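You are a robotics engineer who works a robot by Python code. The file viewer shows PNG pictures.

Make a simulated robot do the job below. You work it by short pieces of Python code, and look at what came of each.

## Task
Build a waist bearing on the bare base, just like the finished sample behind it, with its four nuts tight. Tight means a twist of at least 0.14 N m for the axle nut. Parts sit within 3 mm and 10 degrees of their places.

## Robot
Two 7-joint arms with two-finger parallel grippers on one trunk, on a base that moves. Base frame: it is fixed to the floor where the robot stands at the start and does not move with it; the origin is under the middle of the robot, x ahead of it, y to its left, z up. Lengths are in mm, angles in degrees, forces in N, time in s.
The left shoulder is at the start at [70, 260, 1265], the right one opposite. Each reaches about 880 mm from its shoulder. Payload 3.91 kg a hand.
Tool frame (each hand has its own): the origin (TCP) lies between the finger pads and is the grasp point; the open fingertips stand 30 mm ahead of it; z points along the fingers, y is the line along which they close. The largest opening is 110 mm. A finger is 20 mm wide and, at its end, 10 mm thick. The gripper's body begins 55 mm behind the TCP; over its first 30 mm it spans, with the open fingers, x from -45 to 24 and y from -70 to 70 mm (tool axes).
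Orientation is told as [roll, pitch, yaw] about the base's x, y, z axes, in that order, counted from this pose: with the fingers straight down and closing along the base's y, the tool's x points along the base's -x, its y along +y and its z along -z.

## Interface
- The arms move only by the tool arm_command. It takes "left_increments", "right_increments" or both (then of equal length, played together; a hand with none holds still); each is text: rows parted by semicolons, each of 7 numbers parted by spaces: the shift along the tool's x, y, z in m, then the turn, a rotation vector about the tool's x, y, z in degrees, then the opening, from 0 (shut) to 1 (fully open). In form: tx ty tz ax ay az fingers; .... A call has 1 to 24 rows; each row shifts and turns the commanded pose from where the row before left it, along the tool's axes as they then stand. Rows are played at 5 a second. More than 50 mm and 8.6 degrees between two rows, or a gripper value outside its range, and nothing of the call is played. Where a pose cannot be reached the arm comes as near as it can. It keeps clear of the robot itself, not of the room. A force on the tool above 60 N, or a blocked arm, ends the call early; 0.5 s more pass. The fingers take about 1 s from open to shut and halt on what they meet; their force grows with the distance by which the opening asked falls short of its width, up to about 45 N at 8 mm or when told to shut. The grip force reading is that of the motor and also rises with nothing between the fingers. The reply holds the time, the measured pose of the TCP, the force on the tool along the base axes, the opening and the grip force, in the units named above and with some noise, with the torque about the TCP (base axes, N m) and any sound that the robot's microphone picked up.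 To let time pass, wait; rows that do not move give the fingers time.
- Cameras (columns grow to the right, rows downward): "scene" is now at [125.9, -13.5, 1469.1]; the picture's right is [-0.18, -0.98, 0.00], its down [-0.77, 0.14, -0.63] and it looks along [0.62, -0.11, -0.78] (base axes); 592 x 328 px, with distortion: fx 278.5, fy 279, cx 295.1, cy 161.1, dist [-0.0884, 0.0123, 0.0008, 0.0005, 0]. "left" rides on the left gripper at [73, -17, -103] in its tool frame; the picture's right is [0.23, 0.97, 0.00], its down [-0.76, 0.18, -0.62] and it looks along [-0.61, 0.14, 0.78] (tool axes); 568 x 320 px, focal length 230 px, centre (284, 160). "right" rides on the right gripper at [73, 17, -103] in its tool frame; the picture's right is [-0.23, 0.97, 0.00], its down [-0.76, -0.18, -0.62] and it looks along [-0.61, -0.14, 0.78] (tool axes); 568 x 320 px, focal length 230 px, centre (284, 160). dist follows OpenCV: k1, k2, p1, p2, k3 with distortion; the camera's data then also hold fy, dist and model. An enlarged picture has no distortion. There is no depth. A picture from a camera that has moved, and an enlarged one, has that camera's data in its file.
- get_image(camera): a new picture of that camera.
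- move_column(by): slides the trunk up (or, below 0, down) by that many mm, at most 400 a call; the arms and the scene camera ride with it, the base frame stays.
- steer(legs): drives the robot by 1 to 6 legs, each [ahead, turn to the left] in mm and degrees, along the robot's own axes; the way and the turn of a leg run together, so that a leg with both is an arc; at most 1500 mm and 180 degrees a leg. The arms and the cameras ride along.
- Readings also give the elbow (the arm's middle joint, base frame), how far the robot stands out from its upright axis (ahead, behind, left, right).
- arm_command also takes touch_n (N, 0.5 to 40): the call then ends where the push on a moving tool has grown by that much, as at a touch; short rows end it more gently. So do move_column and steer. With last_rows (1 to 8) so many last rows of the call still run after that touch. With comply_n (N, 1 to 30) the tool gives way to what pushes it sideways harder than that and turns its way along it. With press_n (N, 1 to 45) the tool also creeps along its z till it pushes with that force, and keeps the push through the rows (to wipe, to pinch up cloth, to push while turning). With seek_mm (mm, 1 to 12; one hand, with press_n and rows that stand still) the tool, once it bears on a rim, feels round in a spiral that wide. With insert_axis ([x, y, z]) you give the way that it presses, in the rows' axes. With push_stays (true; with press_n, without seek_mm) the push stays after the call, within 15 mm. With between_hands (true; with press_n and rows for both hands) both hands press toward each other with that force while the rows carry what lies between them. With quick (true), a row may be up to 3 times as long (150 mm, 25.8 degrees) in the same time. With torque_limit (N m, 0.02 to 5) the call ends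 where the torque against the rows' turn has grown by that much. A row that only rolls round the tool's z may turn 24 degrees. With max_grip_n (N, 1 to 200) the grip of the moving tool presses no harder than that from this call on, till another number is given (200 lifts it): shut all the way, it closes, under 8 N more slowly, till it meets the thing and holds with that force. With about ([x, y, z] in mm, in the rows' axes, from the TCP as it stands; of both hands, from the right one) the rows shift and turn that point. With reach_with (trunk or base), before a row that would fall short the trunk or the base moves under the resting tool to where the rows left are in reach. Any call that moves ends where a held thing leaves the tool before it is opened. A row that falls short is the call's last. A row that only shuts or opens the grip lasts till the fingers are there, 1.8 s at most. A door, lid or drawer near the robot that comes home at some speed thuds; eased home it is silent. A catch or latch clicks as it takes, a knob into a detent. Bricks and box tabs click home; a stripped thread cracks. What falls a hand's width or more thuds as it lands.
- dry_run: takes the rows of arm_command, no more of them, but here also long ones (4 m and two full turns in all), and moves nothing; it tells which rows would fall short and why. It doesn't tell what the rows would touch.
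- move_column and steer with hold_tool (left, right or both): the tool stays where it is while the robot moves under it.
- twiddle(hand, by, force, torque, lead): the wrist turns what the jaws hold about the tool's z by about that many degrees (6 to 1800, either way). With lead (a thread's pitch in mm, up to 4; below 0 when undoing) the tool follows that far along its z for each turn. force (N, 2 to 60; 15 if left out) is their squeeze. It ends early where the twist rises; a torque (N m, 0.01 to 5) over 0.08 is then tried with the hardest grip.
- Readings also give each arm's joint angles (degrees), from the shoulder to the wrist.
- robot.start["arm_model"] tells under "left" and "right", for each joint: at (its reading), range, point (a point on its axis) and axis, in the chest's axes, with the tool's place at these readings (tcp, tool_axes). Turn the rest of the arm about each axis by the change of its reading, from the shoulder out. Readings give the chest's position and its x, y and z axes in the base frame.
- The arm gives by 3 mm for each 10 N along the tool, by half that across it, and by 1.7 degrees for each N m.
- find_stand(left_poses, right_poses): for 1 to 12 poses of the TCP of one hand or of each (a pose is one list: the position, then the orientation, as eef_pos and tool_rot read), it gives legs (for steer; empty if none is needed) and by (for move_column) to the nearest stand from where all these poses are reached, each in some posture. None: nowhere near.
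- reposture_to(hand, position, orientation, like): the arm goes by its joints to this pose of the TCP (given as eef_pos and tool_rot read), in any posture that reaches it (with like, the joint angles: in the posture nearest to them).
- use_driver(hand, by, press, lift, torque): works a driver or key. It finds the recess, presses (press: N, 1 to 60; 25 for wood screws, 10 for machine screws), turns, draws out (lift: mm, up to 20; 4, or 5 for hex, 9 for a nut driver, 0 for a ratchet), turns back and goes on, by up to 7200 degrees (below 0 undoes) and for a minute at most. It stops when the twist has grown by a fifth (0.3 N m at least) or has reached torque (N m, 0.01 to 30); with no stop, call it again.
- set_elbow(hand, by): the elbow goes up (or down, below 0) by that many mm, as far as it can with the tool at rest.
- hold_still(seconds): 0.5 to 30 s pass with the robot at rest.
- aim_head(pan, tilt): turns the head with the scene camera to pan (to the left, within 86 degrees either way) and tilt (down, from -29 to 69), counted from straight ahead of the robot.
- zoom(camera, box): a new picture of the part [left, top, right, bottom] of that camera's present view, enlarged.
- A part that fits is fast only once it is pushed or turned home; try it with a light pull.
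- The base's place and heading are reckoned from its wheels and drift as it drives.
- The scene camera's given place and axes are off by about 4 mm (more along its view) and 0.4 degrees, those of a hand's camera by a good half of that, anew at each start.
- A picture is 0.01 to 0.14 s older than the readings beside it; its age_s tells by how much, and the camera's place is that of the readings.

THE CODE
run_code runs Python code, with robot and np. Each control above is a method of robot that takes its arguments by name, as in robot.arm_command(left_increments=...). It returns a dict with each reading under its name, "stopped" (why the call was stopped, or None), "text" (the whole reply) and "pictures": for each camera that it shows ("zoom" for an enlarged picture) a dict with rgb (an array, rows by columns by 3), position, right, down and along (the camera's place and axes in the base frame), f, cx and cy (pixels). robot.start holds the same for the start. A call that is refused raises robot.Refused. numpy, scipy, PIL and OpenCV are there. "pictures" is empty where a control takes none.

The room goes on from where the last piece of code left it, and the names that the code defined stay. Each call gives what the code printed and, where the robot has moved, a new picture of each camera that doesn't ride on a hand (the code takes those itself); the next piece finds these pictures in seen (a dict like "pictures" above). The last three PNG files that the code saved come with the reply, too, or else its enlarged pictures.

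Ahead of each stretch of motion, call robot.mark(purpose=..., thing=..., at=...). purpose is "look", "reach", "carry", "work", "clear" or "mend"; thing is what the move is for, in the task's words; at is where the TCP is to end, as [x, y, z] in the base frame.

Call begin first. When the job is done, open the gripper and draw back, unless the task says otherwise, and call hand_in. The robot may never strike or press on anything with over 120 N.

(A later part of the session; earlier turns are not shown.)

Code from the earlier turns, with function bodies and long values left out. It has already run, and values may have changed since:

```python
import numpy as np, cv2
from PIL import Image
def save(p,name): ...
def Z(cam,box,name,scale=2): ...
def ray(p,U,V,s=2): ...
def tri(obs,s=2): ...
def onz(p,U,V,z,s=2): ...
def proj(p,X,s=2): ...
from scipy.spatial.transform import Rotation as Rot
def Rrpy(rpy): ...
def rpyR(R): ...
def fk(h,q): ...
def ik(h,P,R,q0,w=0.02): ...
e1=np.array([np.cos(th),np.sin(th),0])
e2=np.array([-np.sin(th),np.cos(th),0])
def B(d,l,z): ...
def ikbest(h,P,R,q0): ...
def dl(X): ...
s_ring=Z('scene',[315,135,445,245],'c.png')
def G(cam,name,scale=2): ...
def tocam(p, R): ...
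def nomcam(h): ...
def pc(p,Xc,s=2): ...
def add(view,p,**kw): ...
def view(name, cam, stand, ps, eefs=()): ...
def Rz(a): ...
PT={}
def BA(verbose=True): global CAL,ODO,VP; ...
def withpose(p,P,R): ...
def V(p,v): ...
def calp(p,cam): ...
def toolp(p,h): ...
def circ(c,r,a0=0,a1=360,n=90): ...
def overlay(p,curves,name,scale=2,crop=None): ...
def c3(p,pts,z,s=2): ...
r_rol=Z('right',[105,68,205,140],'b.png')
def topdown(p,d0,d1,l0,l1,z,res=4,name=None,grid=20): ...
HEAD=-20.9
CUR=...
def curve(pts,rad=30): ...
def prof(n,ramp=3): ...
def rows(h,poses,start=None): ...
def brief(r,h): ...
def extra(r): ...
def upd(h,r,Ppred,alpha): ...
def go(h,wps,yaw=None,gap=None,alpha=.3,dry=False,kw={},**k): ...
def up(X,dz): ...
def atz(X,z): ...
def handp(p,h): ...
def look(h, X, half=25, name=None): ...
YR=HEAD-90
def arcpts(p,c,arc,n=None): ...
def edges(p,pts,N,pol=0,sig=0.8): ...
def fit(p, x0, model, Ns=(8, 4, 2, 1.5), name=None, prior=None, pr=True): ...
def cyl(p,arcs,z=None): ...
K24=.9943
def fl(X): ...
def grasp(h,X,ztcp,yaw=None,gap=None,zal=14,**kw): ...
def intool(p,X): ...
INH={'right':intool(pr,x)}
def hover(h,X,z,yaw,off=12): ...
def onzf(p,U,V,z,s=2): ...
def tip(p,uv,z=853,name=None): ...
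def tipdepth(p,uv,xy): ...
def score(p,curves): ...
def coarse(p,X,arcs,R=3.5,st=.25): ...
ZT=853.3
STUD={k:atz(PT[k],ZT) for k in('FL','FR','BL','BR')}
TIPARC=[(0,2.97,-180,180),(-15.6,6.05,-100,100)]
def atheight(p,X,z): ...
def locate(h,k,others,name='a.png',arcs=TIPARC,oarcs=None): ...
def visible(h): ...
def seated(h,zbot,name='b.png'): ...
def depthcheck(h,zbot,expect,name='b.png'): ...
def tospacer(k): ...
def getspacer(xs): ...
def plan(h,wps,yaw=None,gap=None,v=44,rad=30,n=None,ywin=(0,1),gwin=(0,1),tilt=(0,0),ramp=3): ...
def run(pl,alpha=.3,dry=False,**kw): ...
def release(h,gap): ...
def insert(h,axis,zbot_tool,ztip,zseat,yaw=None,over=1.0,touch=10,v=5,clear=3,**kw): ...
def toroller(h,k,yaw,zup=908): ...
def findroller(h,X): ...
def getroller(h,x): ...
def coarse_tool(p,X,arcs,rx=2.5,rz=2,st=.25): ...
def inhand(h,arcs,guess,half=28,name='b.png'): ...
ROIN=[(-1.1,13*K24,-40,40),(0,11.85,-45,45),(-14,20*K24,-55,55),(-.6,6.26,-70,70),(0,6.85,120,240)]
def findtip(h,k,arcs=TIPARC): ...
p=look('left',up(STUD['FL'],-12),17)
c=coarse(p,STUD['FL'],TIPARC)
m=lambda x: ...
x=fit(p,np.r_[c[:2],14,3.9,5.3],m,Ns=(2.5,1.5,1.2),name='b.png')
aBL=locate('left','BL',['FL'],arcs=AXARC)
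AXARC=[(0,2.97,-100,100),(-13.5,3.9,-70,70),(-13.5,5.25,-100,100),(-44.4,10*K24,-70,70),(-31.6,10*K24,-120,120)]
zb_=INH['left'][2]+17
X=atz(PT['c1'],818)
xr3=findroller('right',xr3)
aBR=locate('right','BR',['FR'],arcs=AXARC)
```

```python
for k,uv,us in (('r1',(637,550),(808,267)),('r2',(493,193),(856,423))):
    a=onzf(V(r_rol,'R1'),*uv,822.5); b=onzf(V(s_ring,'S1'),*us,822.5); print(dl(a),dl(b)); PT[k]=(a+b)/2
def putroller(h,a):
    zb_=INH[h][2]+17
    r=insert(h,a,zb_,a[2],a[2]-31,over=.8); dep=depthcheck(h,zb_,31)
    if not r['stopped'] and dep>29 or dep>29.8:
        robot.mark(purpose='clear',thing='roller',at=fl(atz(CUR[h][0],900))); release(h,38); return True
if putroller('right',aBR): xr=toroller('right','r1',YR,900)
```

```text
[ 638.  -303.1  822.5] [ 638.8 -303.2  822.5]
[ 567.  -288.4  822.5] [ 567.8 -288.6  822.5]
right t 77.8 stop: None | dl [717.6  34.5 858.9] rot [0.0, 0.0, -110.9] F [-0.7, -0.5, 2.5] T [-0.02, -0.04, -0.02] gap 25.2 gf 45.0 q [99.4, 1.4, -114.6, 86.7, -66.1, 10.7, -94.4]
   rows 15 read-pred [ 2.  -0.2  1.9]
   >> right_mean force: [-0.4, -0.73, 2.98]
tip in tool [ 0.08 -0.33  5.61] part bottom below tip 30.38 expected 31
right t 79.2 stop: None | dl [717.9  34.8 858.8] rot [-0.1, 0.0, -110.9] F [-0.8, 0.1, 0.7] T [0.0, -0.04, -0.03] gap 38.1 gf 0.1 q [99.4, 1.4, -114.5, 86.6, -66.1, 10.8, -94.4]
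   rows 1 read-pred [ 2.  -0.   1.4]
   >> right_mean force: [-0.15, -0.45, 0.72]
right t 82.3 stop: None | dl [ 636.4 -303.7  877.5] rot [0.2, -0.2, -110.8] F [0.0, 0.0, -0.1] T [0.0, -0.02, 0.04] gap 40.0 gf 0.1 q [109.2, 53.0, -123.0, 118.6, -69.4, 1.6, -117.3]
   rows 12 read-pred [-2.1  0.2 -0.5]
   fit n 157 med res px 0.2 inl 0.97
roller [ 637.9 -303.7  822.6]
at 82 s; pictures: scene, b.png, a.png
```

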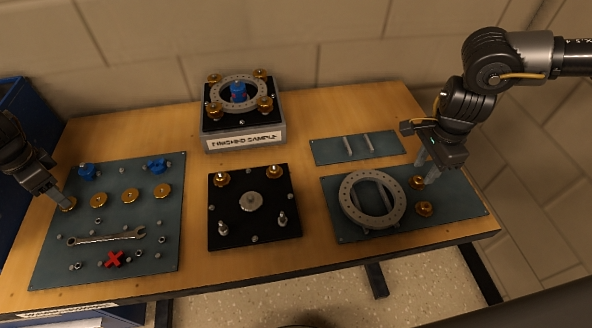

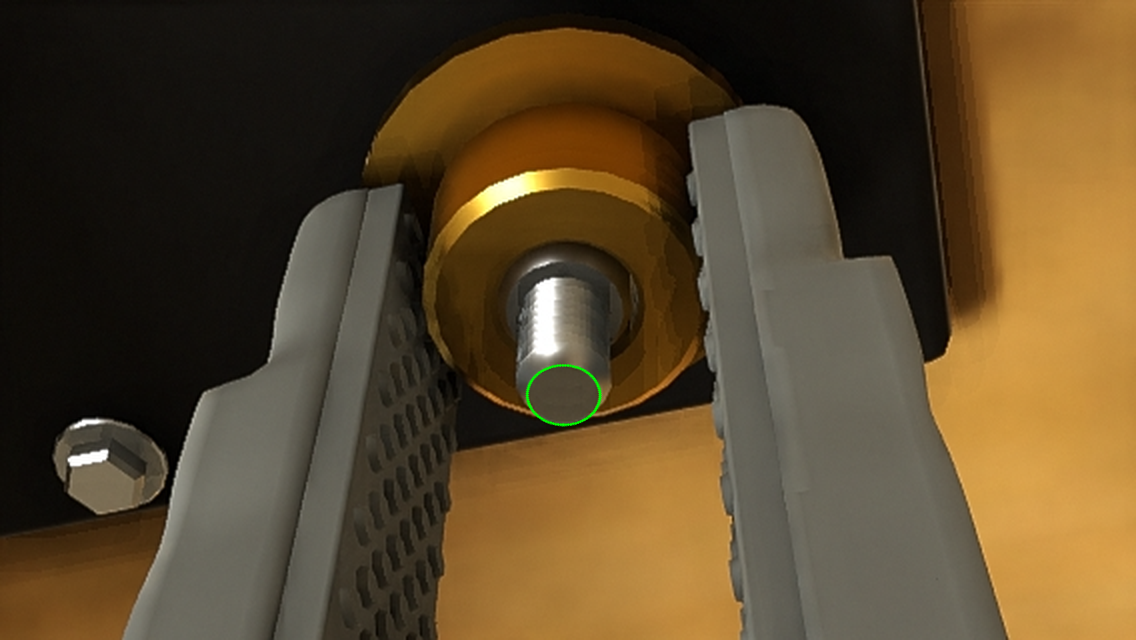

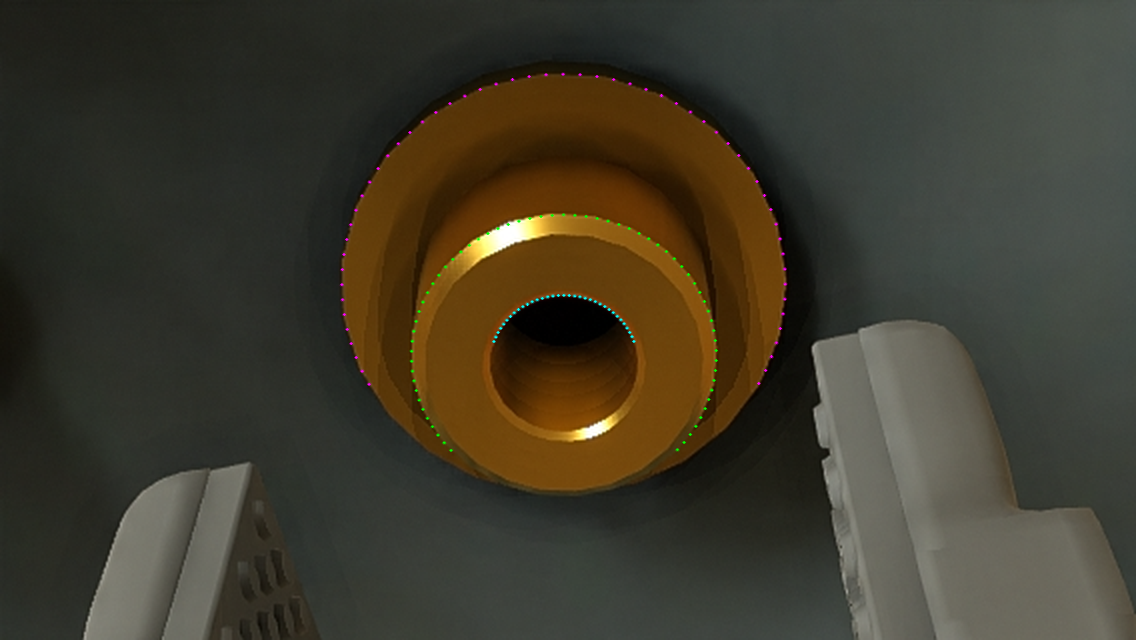

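```python
def carryroller(k,name):
    grasp('right',xr,xr[2]+19); inhand('right',ROIN,(0,0,19))
    robot.mark(purpose='carry',thing='roller onto the '+name+' axle',at=fl(atz(STUD[k],858)))
    go('right',[atz(CUR['right'][0],907),hover('right',STUD[k],907,YR,20)],YR,alpha=.5,rad=55); print(visible('right'))
carryroller('FL','front left')
aFL=locate('right','FL',['BL'],arcs=AXARC,oarcs=[(0,2.97,-180,180),(-13.5,3.9,-70,70),(-15,12.9,-90,90)][:1]); G('right','c.png');
```

```text
right t 84.2 stop: None | dl [ 639.1 -302.8  841.4] rot [0.3, 0.3, -110.8] F [0.1, 0.1, -0.4] T [-0.02, -0.04, 0.01] gap 24.4 gf 44.5 q [103.9, 52.7, -123.5, 116.0, -65.9, -2.1, -119.6]
   rows 6 read-pred [ 1.4  0.3 -0.2]
   >> right_mean force: [-0.21, 0.12, -0.17]
   fit n 133 med res px 0.19 inl 0.96
in hand [ 0.3  -0.04 18.64]
right t 87.6 stop: None | dl [590.3 140.2 908.7] rot [0.2, 0.2, -110.8] F [0.2, 0.5, -0.6] T [-0.04, 0.0, -0.02] gap 24.4 gf 45.0 q [105.4, -12.0, -105.4, 100.3, -69.1, 11.3, -67.6]
   rows 14 read-pred [-0.6  0.7  1.7]
{'FL': [276.0, 83.0], 'FR': [306.0, 201.0], 'BL': [472.0, 38.0], 'BR': [436.0, 181.0]}
FL tip z from spacing [852.95] -> [591.  158.4 853. ] map [591.1 159.8 853.3] in tool [18.22  0.23 54.96]
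c.png {'position': [642.3, -19.3, 1013.0], 'right': [0.829, -0.5592, 0.0042], 'down': [-0.4403, -0.648, 0.6215], 'along': [-0.3448, -0.517, -0.7834], 'f': 229.6, 'cx': 284.0, 'cy': 160.0, 'age_s': 0.111}
taken
at 88 s; pictures: scene, b.png, a.png, c.png
```

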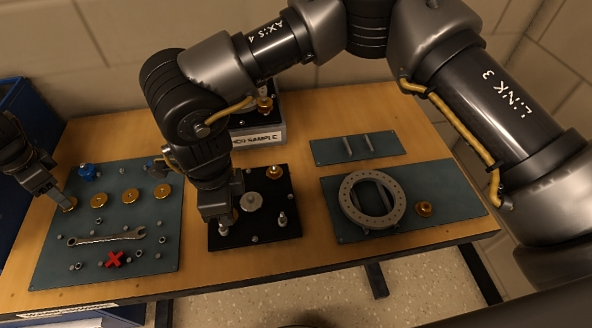

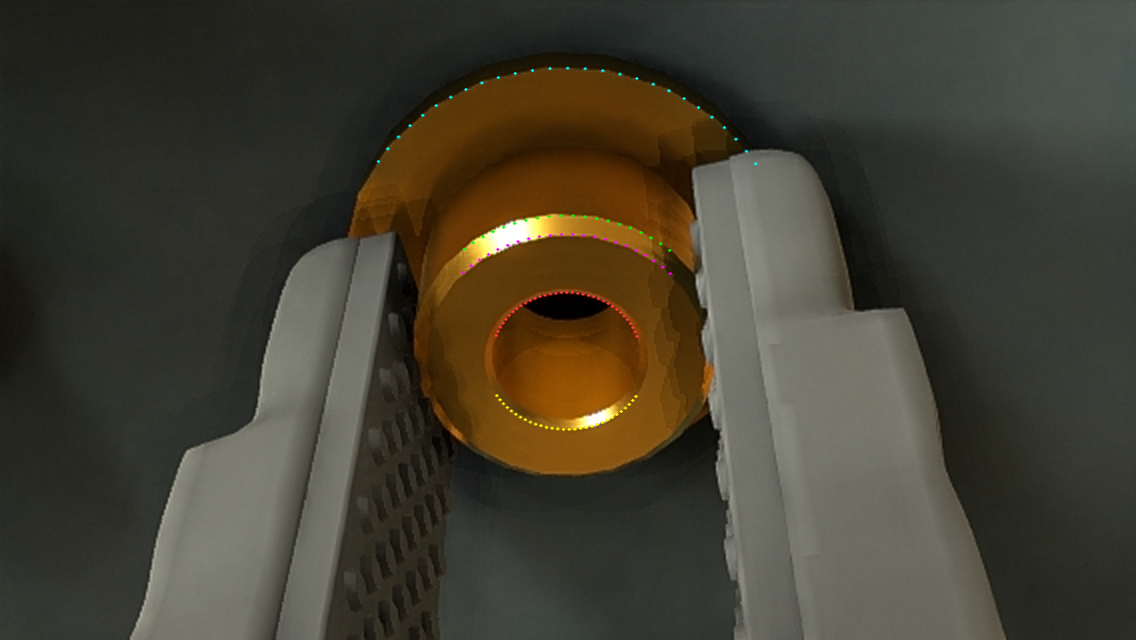

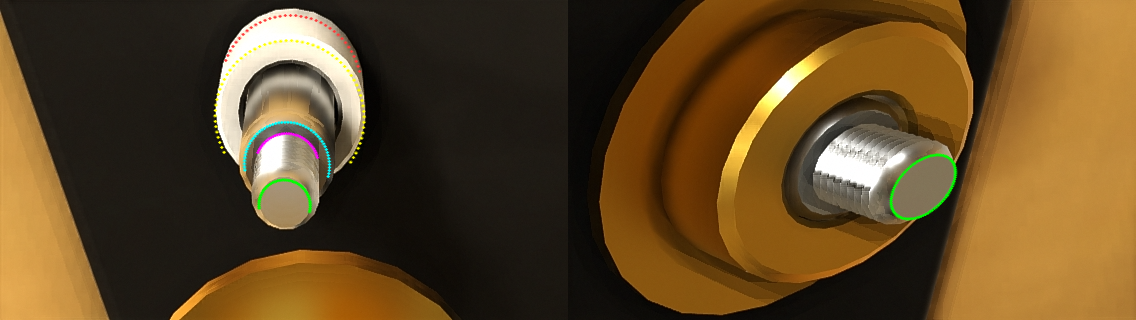

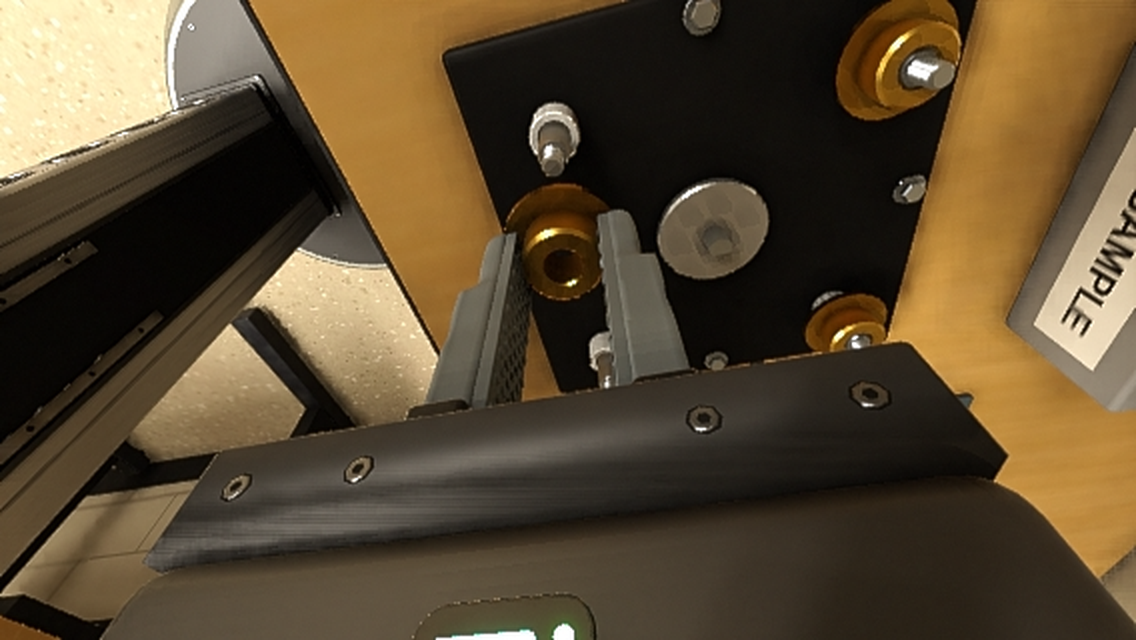

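```python
if putroller('right',aFL): xr=toroller('right','r2',YR,902)
```

```text
right t 90.7 stop: None | dl [591.4 158.4 858.3] rot [0.2, 0.3, -110.8] F [-2.2, 1.8, 7.1] T [0.01, 0.07, -0.02] gap 24.4 gf 45.2 q [99.8, -15.8, -109.8, 94.3, -66.7, 7.5, -69.9]
   rows 15 read-pred [0.6 0.2 1.5]
   >> right_mean force: [-1.24, 1.95, 7.85]
tip in tool [ 0.38 -0.35  5.62] part bottom below tip 30.02 expected 31
right t 92.5 stop: None | dl [591.7 158.9 858.3] rot [0.2, 0.1, -110.8] F [0.2, -0.1, 0.8] T [0.03, 0.01, -0.02] gap 38.1 gf 0.1 q [99.9, -16.0, -109.8, 94.2, -66.9, 7.6, -69.8]
   rows 1 read-pred [0.9 0.5 1.2]
   >> right_mean force: [0.16, 0.19, 0.59]
right t 95.7 stop: None | dl [ 568.2 -288.8  876.3] rot [-0.1, 0.0, -110.7] F [0.1, 0.8, 0.3] T [0.01, 0.02, -0.01] gap 40.0 gf 0.2 q [106.8, 57.2, -119.1, 133.9, -73.1, -3.6, -106.3]
   rows 14 read-pred [ 0.6 -0.6 -1.7]
   fit n 157 med res px 0.2 inl 0.97
roller [ 566.4 -288.1  823.5]
at 96 s; pictures: scene, b.png, a.png
```

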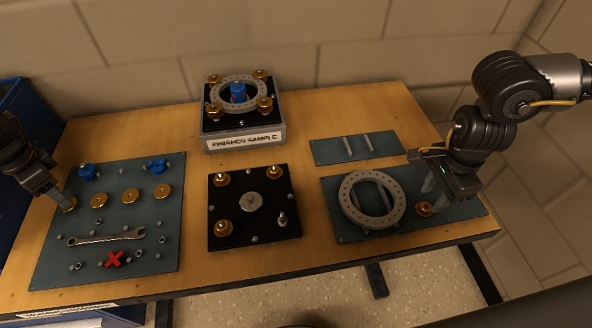

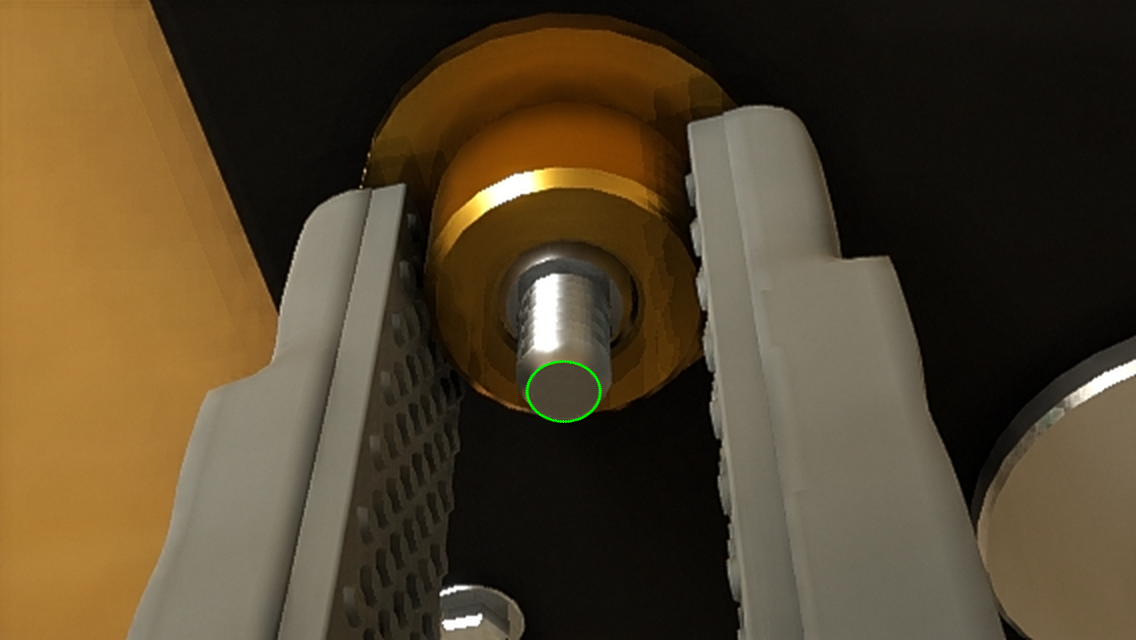

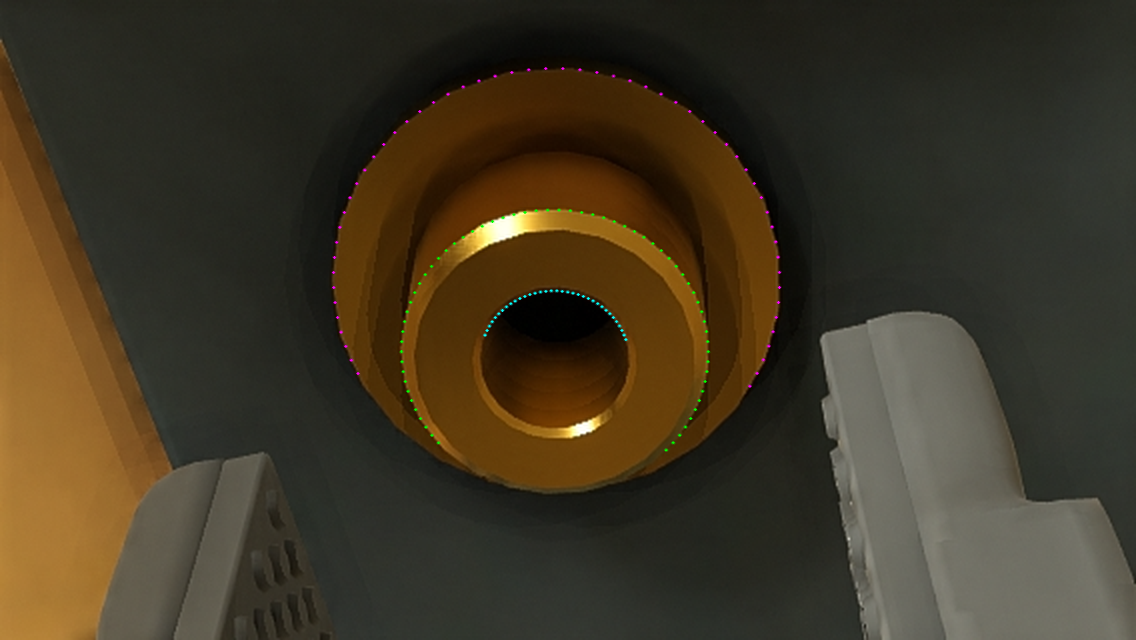

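```python
carryroller('FR','front right')
aFR=locate('right','FR',['BR'],arcs=AXARC,oarcs=[(0,2.97,-180,180)])
s_ring2=Z('scene',[330,160,420,240],'c.png')
```

```text
right t 97.6 stop: None | dl [ 567.6 -289.4  840.6] rot [0.1, -0.1, -110.7] F [0.2, -0.4, 0.4] T [0.03, -0.01, -0.01] gap 25.0 gf 45.4 q [102.3, 56.3, -121.4, 131.8, -69.7, -8.6, -108.0]
   rows 6 read-pred [ 0.7 -1.6 -1.9]
   >> right_mean force: [0.21, -0.07, -0.06]
   fit n 128 med res px 0.32 inl 0.82
in hand [-0.17 -0.06 18.68]
right t 100.4 stop: None | dl [591.7  15.4 906.3] rot [0.1, -0.1, -110.7] F [-0.2, 0.1, -0.4] T [-0.01, -0.01, -0.03] gap 25.0 gf 45.7 q [105.3, 6.1, -107.2, 119.8, -69.2, 5.8, -67.7]
   rows 11 read-pred [ 0.5  1.  -0.7]
{'FL': [188.0, -260.0], 'FR': [275.0, 84.0], 'BL': [599.0, -447.0], 'BR': [473.0, 39.0]}
FR tip z from spacing [854.55] -> [592.2  33.8 854.5] map [591.5  34.4 853.3] in tool [18.96  0.6  52.07]
c.png 4.02 times; it has an f, cx and cy of its own {'position': [315.2, -64.8, 1365.2], 'right': [-0.5151, -0.8571, 0.0002], 'down': [-0.6665, 0.4004, -0.6289], 'along': [0.539, -0.3241, -0.7775], 'f': 1118.3, 'cx': -31.1, 'cy': 4.4, 'age_s': 0.101}
at 100 s; pictures: scene, b.png, a.png, c.png
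```

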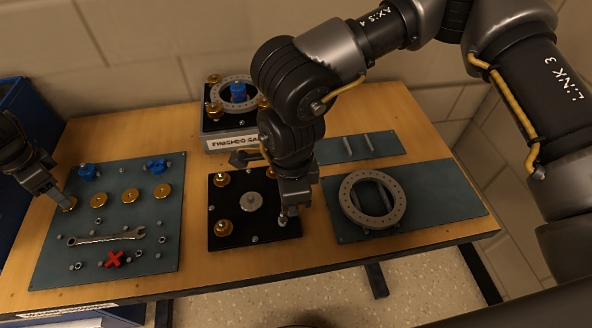

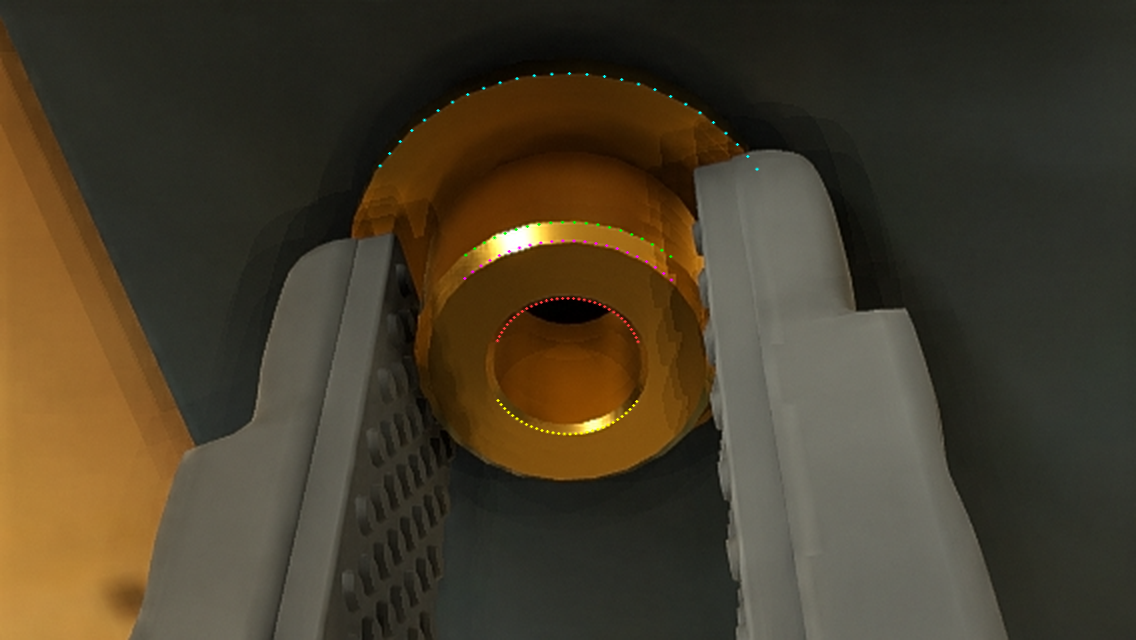

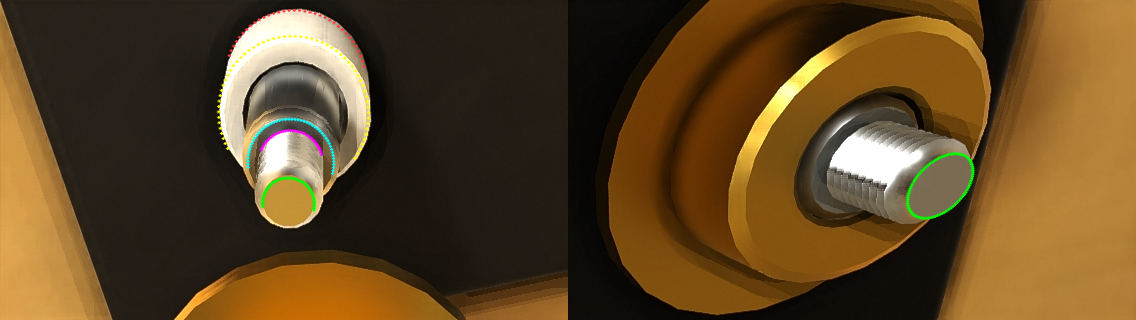

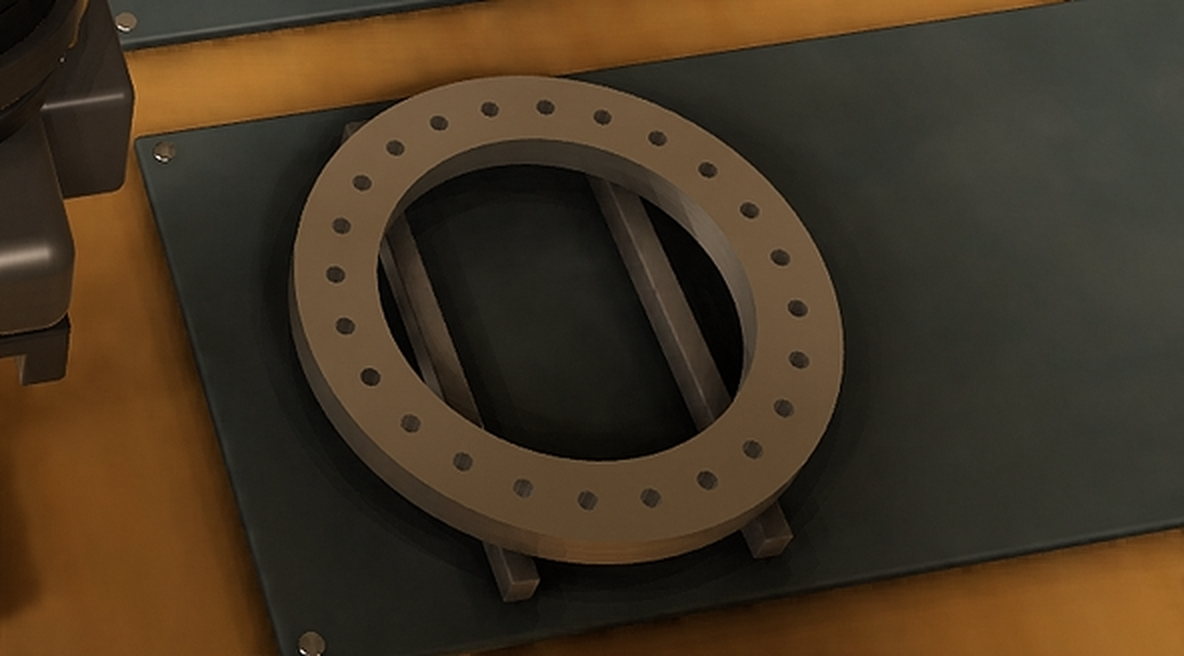

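```python
ps=calp(s_ring2,'scene')
m=lambda x:[arcpts(ps,x[:3],(0,75,-180,180),150),arcpts(ps,x[:3],(0,x[3],-180,180),120),arcpts(ps,x[:3],(-x[4],x[3],130,230)),arcpts(ps,x[:3],(-x[4],75,-50,50))]
xg=fit(ps,np.r_[B(611.5,-174.5,826),52,12],m,Ns=(6,3,2,1.5),name='c.png'); print(dl(xg[:3]),np.round(xg[3:],2))
if putroller('right',aFR):
    X=xg[:3]+e1*63.5
    robot.mark(purpose='reach',thing='ring',at=fl(atz(X,841)))
    go('right',[atz(CUR['right'][0],902),atz(X,902),atz(X,878)],YR,40,alpha=.5,rad=20)
    pr=look('right',xg[:3]+e1*25,75,'a.png')
```

```text
fit n 313 med res px 0.06 inl 0.99
[ 610.  -173.3  829.1] [51.93 12.99]
right t 103.5 stop: None | dl [591.6  34.1 859.1] rot [0.1, -0.1, -110.7] F [-1.3, 0.1, 2.0] T [-0.01, 0.02, 0.0] gap 25.0 gf 44.6 q [99.6, 2.2, -110.3, 114.7, -68.1, 0.7, -69.3]
   rows 15 read-pred [-0.5  0.3  0.7]
   >> right_mean force: [-0.8, 0.13, 0.92]
tip in tool [-0.07 -0.45  5.28] part bottom below tip 30.4 expected 31
right t 104.3 stop: None | dl [591.7  34.4 858.2] rot [0.1, -0.1, -110.7] F [0.4, -0.2, 0.9] T [0.01, -0.02, -0.01] gap 38.2 gf 0.1 q [99.4, 2.2, -110.4, 114.4, -68.1, 0.6, -69.6]
   rows 1 read-pred [-0.2  0.5 -0.4]
   >> right_mean force: [-0.32, 0.16, 0.27]
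right t 106.5 stop: None | dl [ 673.7 -176.2  876.2] rot [-0.1, 0.2, -110.8] F [-0.5, 0.2, 0.0] T [0.03, 0.03, 0.0] gap 39.2 gf 0.1 q [104.4, 33.5, -117.1, 113.3, -67.7, 3.6, -102.3]
   rows 9 read-pred [-0.8 -2.8 -1.8]
at 106 s; pictures: scene, c.png, b.png, a.png
```

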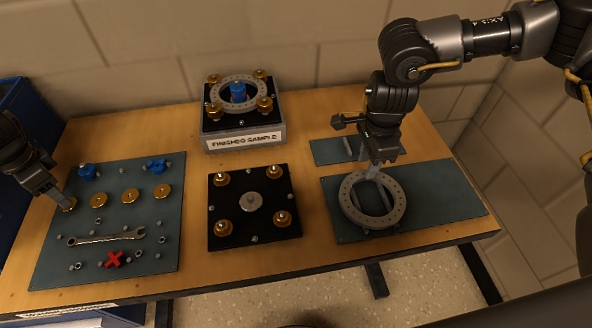

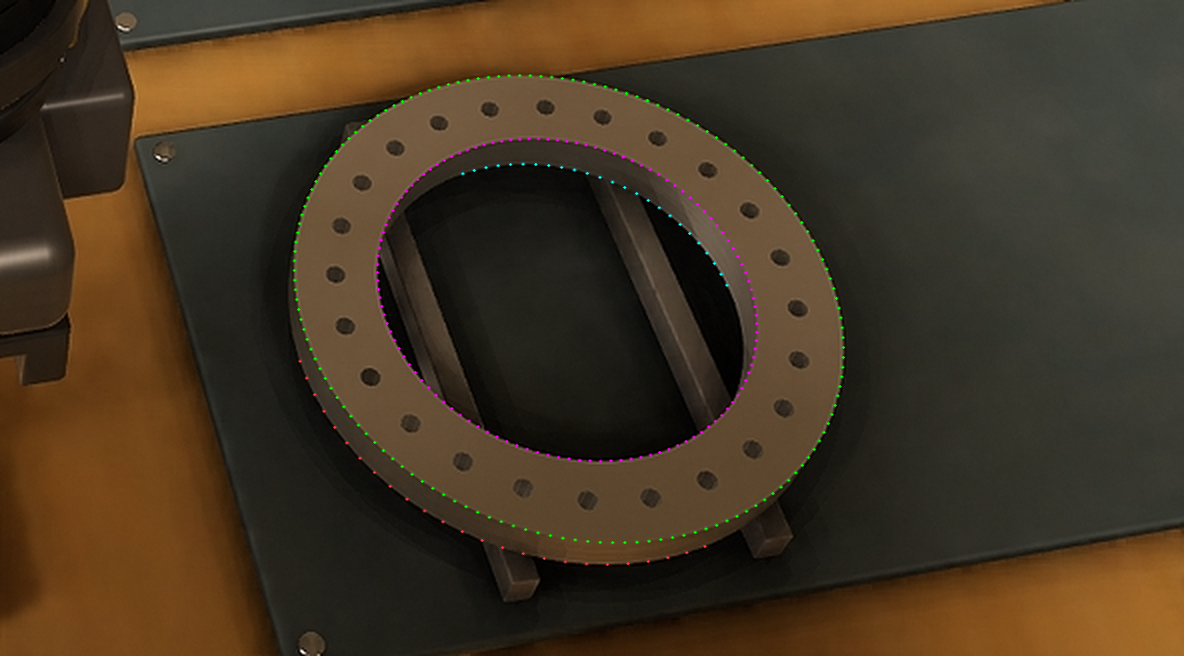

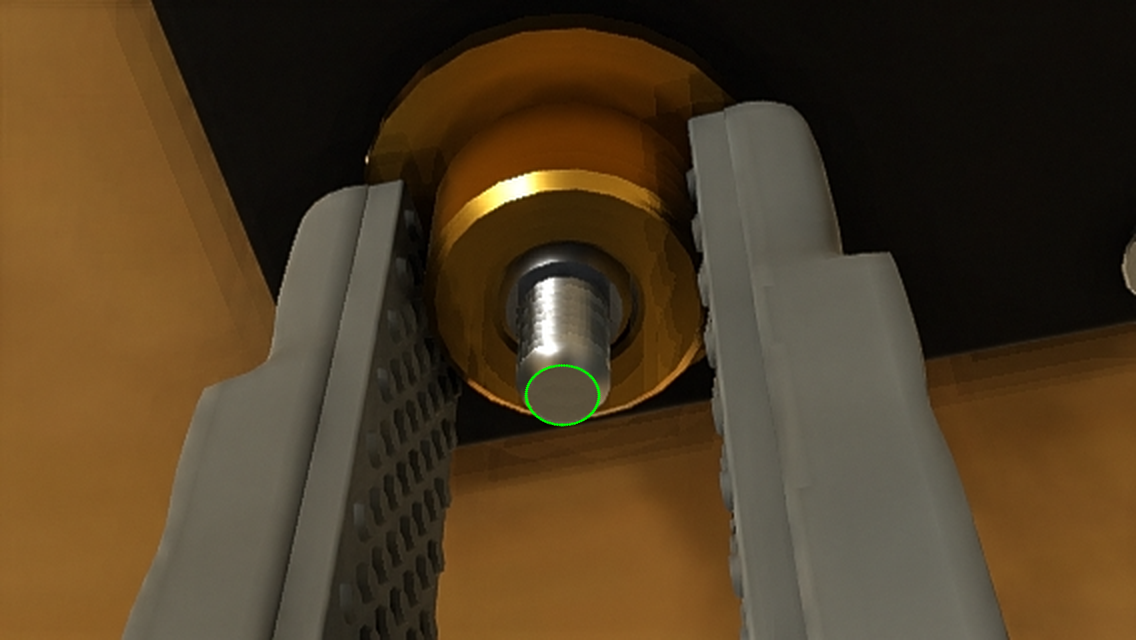

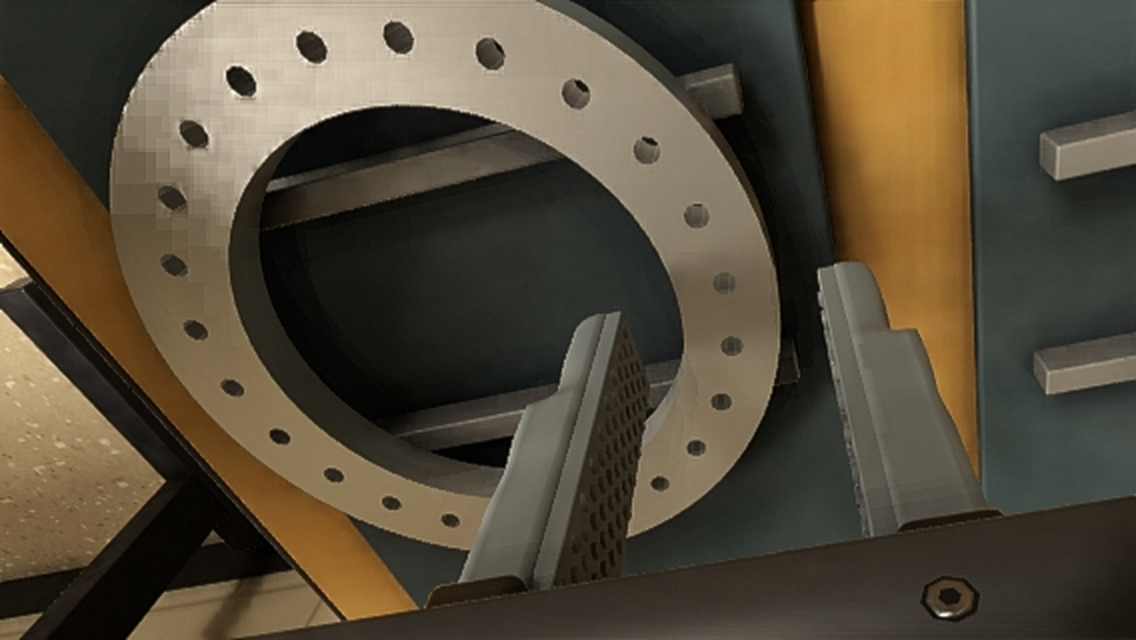

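```python
def ringmodel(p,Rb):
    def m(x):
        Rr=Rot.from_rotvec([x[3],x[4],0]).as_matrix() if len(x)>3 else np.eye(3)
        return [x[:3]+circ([0,0,0],r,0,360,n)@Rr.T for r,n in((75,200),(51.95,160))]
    return m
x=fit(pr,xg[:3],ringmodel(pr,None),Ns=(8,4,2,1.5),name='a.png'); print(dl(x),np.round(intool(pr,x),2)); xring=x
if abs(x[2]-828.5)<2.5:
    X=x+CUR['right'][1][:,1]*63.4; X[2]=x[2]
    grasp('right',X,x[2]+13,zal=22)
    pr=look('right',x+e1*15,85)
    x=fit(pr,np.r_[x,0,0],ringmodel(pr,None),Ns=(6,3,2,1.5),name='b.png'); print(dl(x[:3]),np.round(intool(pr,x),2),np.degrees(x[3:]))
```

```text
fit n 313 med res px 0.09 inl 0.94
[ 609.5 -172.6  829.2] [  2.26 -64.02  48.01]
right t 108.3 stop: None | dl [ 673.5 -171.6  841.9] rot [0.1, 0.0, -110.6] F [0.0, 0.0, -0.1] T [-0.08, 0.01, 0.04] gap 23.5 gf 44.6 q [100.3, 31.9, -119.3, 111.1, -64.7, -0.2, -103.2]
   rows 6 read-pred [ 0.9  0.4 -0.3]
   >> right_mean force: [-0.04, -0.16, 0.08]
   fit n 330 med res px 0.12 inl 0.85
[ 609.9 -173.5  829.6] [ -0.82 -63.13  12.43] [-0.04453209 -0.01379131]
at 108 s; pictures: scene, a.png, b.png
```

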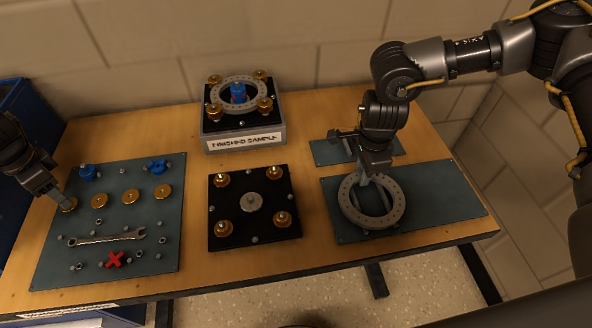

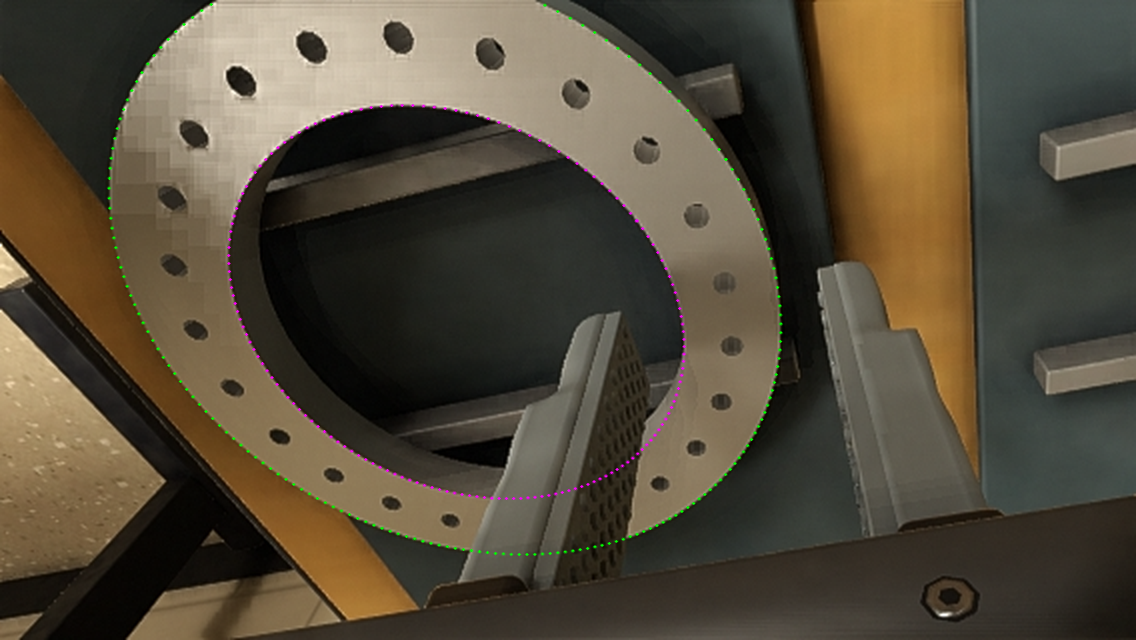

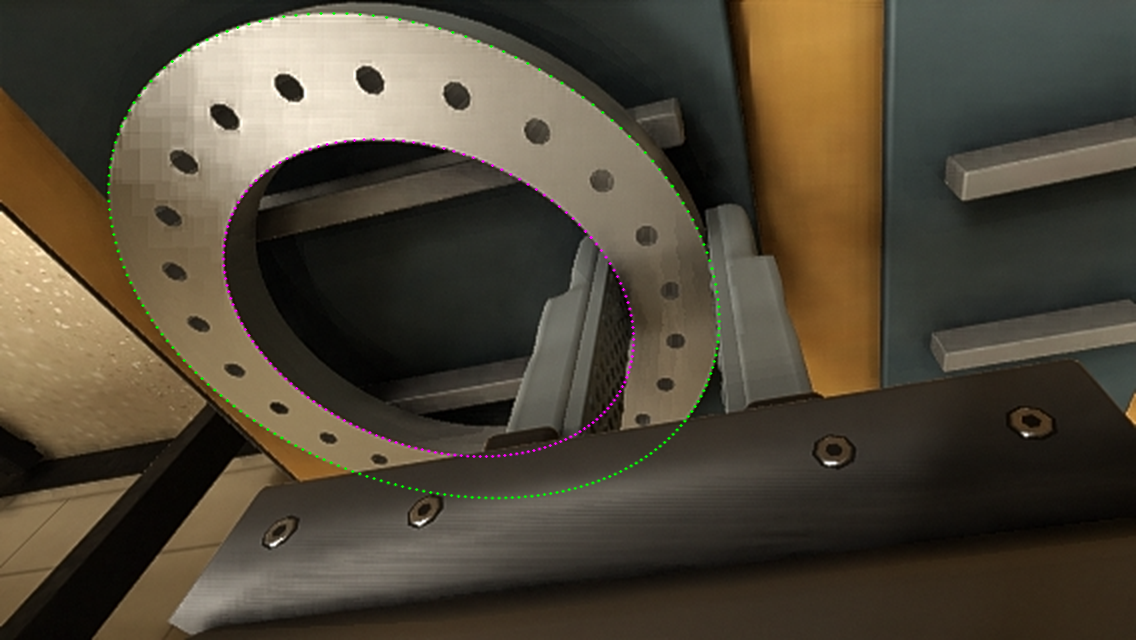

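```python
ringT=intool(pr,x); CEN=np.mean(list(STUD.values()),0); print(dl(CEN))
T=atz(CEN,0)-Rrpy([0,0,YR])@np.r_[ringT[:2],0]
robot.mark(purpose='carry',thing='ring between the four rollers',at=fl(atz(T,851)))
go('right',[atz(CUR['right'][0],897),atz(T,897)],YR,alpha=.5,rad=35,v=32)
P,R=CUR['right']; xr_=P+R@ringT
pr=look('right',xr_+e1*15,90)
xr_=fit(pr,np.r_[xr_,0,0],ringmodel(pr,None),Ns=(10,6,3,2,1.5),name='a.png'); print(dl(xr_[:3]),np.round(intool(pr,xr_),2),np.degrees([xr_[3:]@e1[:2],xr_[3:]@e2[:2]]))
s_hov=Z('scene',[195,150,310,245],'b.png'); print(visible('right'))
```

```text
[653.7  97.2 853.3]
right t 111.5 stop: None | dl [714.9  99.1 897.7] rot [0.2, 0.1, -110.7] F [0.2, -0.6, -1.4] T [-0.09, -0.17, -0.02] gap 23.4 gf 44.5 q [102.4, -7.5, -111.3, 78.2, -69.9, 16.4, -93.7]
   rows 13 read-pred [-1.5  1.5  0.7]
   fit n 327 med res px 0.16 inl 0.86
[652.8  97.4 884.7] [ -0.82 -63.12  12.39] [ 0.04033281 -0.21878481]
b.png 3.40 times; it has an f, cx and cy of its own {'position': [315.5, -65.0, 1365.2], 'right': [-0.5151, -0.8571, 0.0002], 'down': [-0.6666, 0.4005, -0.6288], 'along': [0.5389, -0.324, -0.7776], 'f': 946.2, 'cx': 444.0, 'cy': 38.0, 'age_s': 0.115}
{'FL': [62.0, 68.0], 'FR': [169.0, 201.0], 'BL': [256.0, 16.0], 'BR': [299.0, 179.0]}
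at 112 s; pictures: scene, a.png, b.png
```

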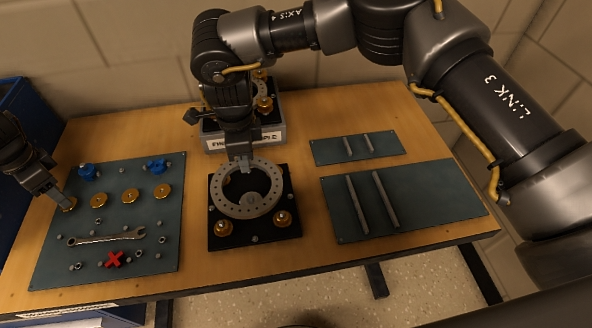

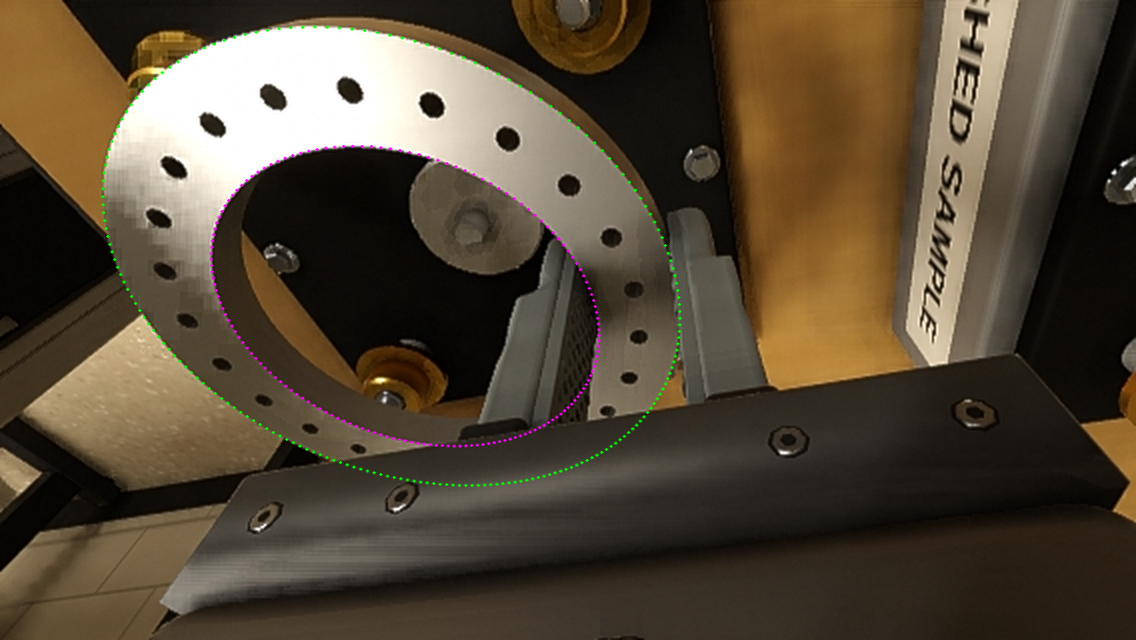

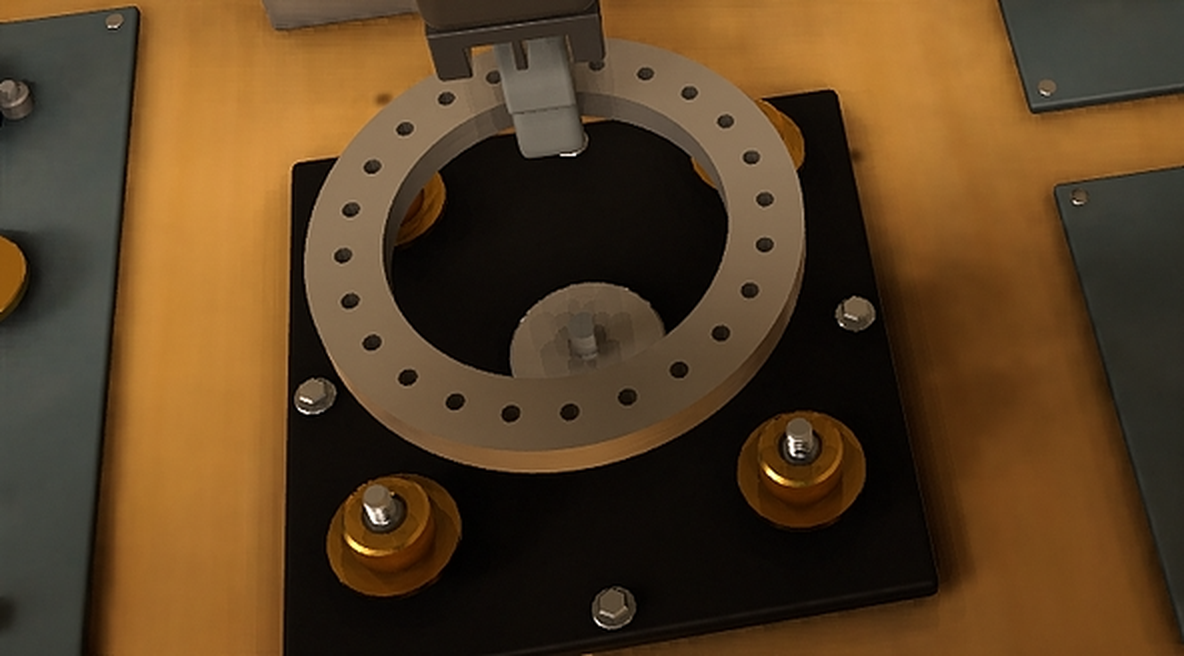

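```python
ps=calp(s_hov,'scene')
xs_=fit(ps,xr_[:3],ringmodel(ps,None),Ns=(6,3,2,1.5)); print('scene ring',dl(xs_))
def sbase(x):
    c=x[:3]; a=x[3]; u=Rz(a)@e1; v=Rz(a)@e2; out=[]
    for sd,sl in((-1,1),(-1,-1)):
        t=c+62.58*(sd*u+sl*v); out+=[arcpts(ps,t,(-27.5,20*K24,-150,150)),arcpts(ps,t,(-14.6,13*K24,-100,100)),arcpts(ps,t,(-1,3.9,110,250))]
    return out
xb=fit(ps,np.r_[CEN,0],sbase,Ns=(4,2,1.5,1.2),name='b.png'); print('scene base',dl(xb[:3]),xb[3],'base-ring',dl(xb[:3]-xs_))
p1=look('right',up(STUD['BL'],-15),26); p2=look('right',up(CEN,-38),30); p3=look('right',up(STUD['FR'],-20),26)
c=coarse(p1,STUD['BL'],[(0,2.97,-180,180),(-27.5,20*K24,-180,180)]); a=fit(p1,c,cyl(p1,[(0,2.97,-180,180),(-27.5,20*K24,-180,180)]),Ns=(3,2,1.5)); print('BL',dl(a),'-> centre',dl(a-62.58*(e1+e2)))
i1=overlay(p1,cyl(p1,[(0,2.97,-180,180),(-27.5,20*K24,-180,180)])(a),None,1)
DISC=[(-.7,25*K24,-180,180)]
c=coarse(p2,atz(CEN,814),DISC); b=fit(p2,c,cyl(p2,DISC),Ns=(3,2,1.5)); print('disc',dl(b)); i2=overlay(p2,cyl(p2,DISC)(b),None,1)
c=coarse(p3,STUD['FR'],[(-27.5,20*K24,-100,100)]); b3=fit(p3,c[:2],cyl(p3,[(-27.5,20*K24,-100,100)],a[2]),Ns=(3,2,1.5)); b3=np.r_[b3,a[2]]; print('FR',dl(b3),'mid',dl((a+b3)/2),np.linalg.norm(a-b3)); i3=overlay(p3,cyl(p3,[(-27.5,20*K24,-100,100)])(b3),None,1)
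Image.fromarray(np.hstack([i1,i2,i3])).save('a.png'); print('hand ring',dl(xr_[:3]))
```

```text
fit n 325 med res px 0.06 inl 0.95
scene ring [653.6  98.3 885.6]
   fit n 319 med res px 0.17 inl 0.86
scene base [654.4  97.1 852.9] 0.2581168484568498 base-ring [  0.8  -1.2 -32.7]
   fit n 137 med res px 0.2 inl 0.89
BL [714.9 159.2 852.6] -> centre [652.3  96.6 852.6]
   fit n 64 med res px 0.19 inl 0.94
disc [652.8  96.4 815.1]
   fit n 50 med res px 0.29 inl 0.86
FR [590.2  32.7 852.6] mid [652.5  95.9 852.6] 177.6097740069918
hand ring [652.8  97.4 884.7]
at 112 s; pictures: b.png, a.png
```

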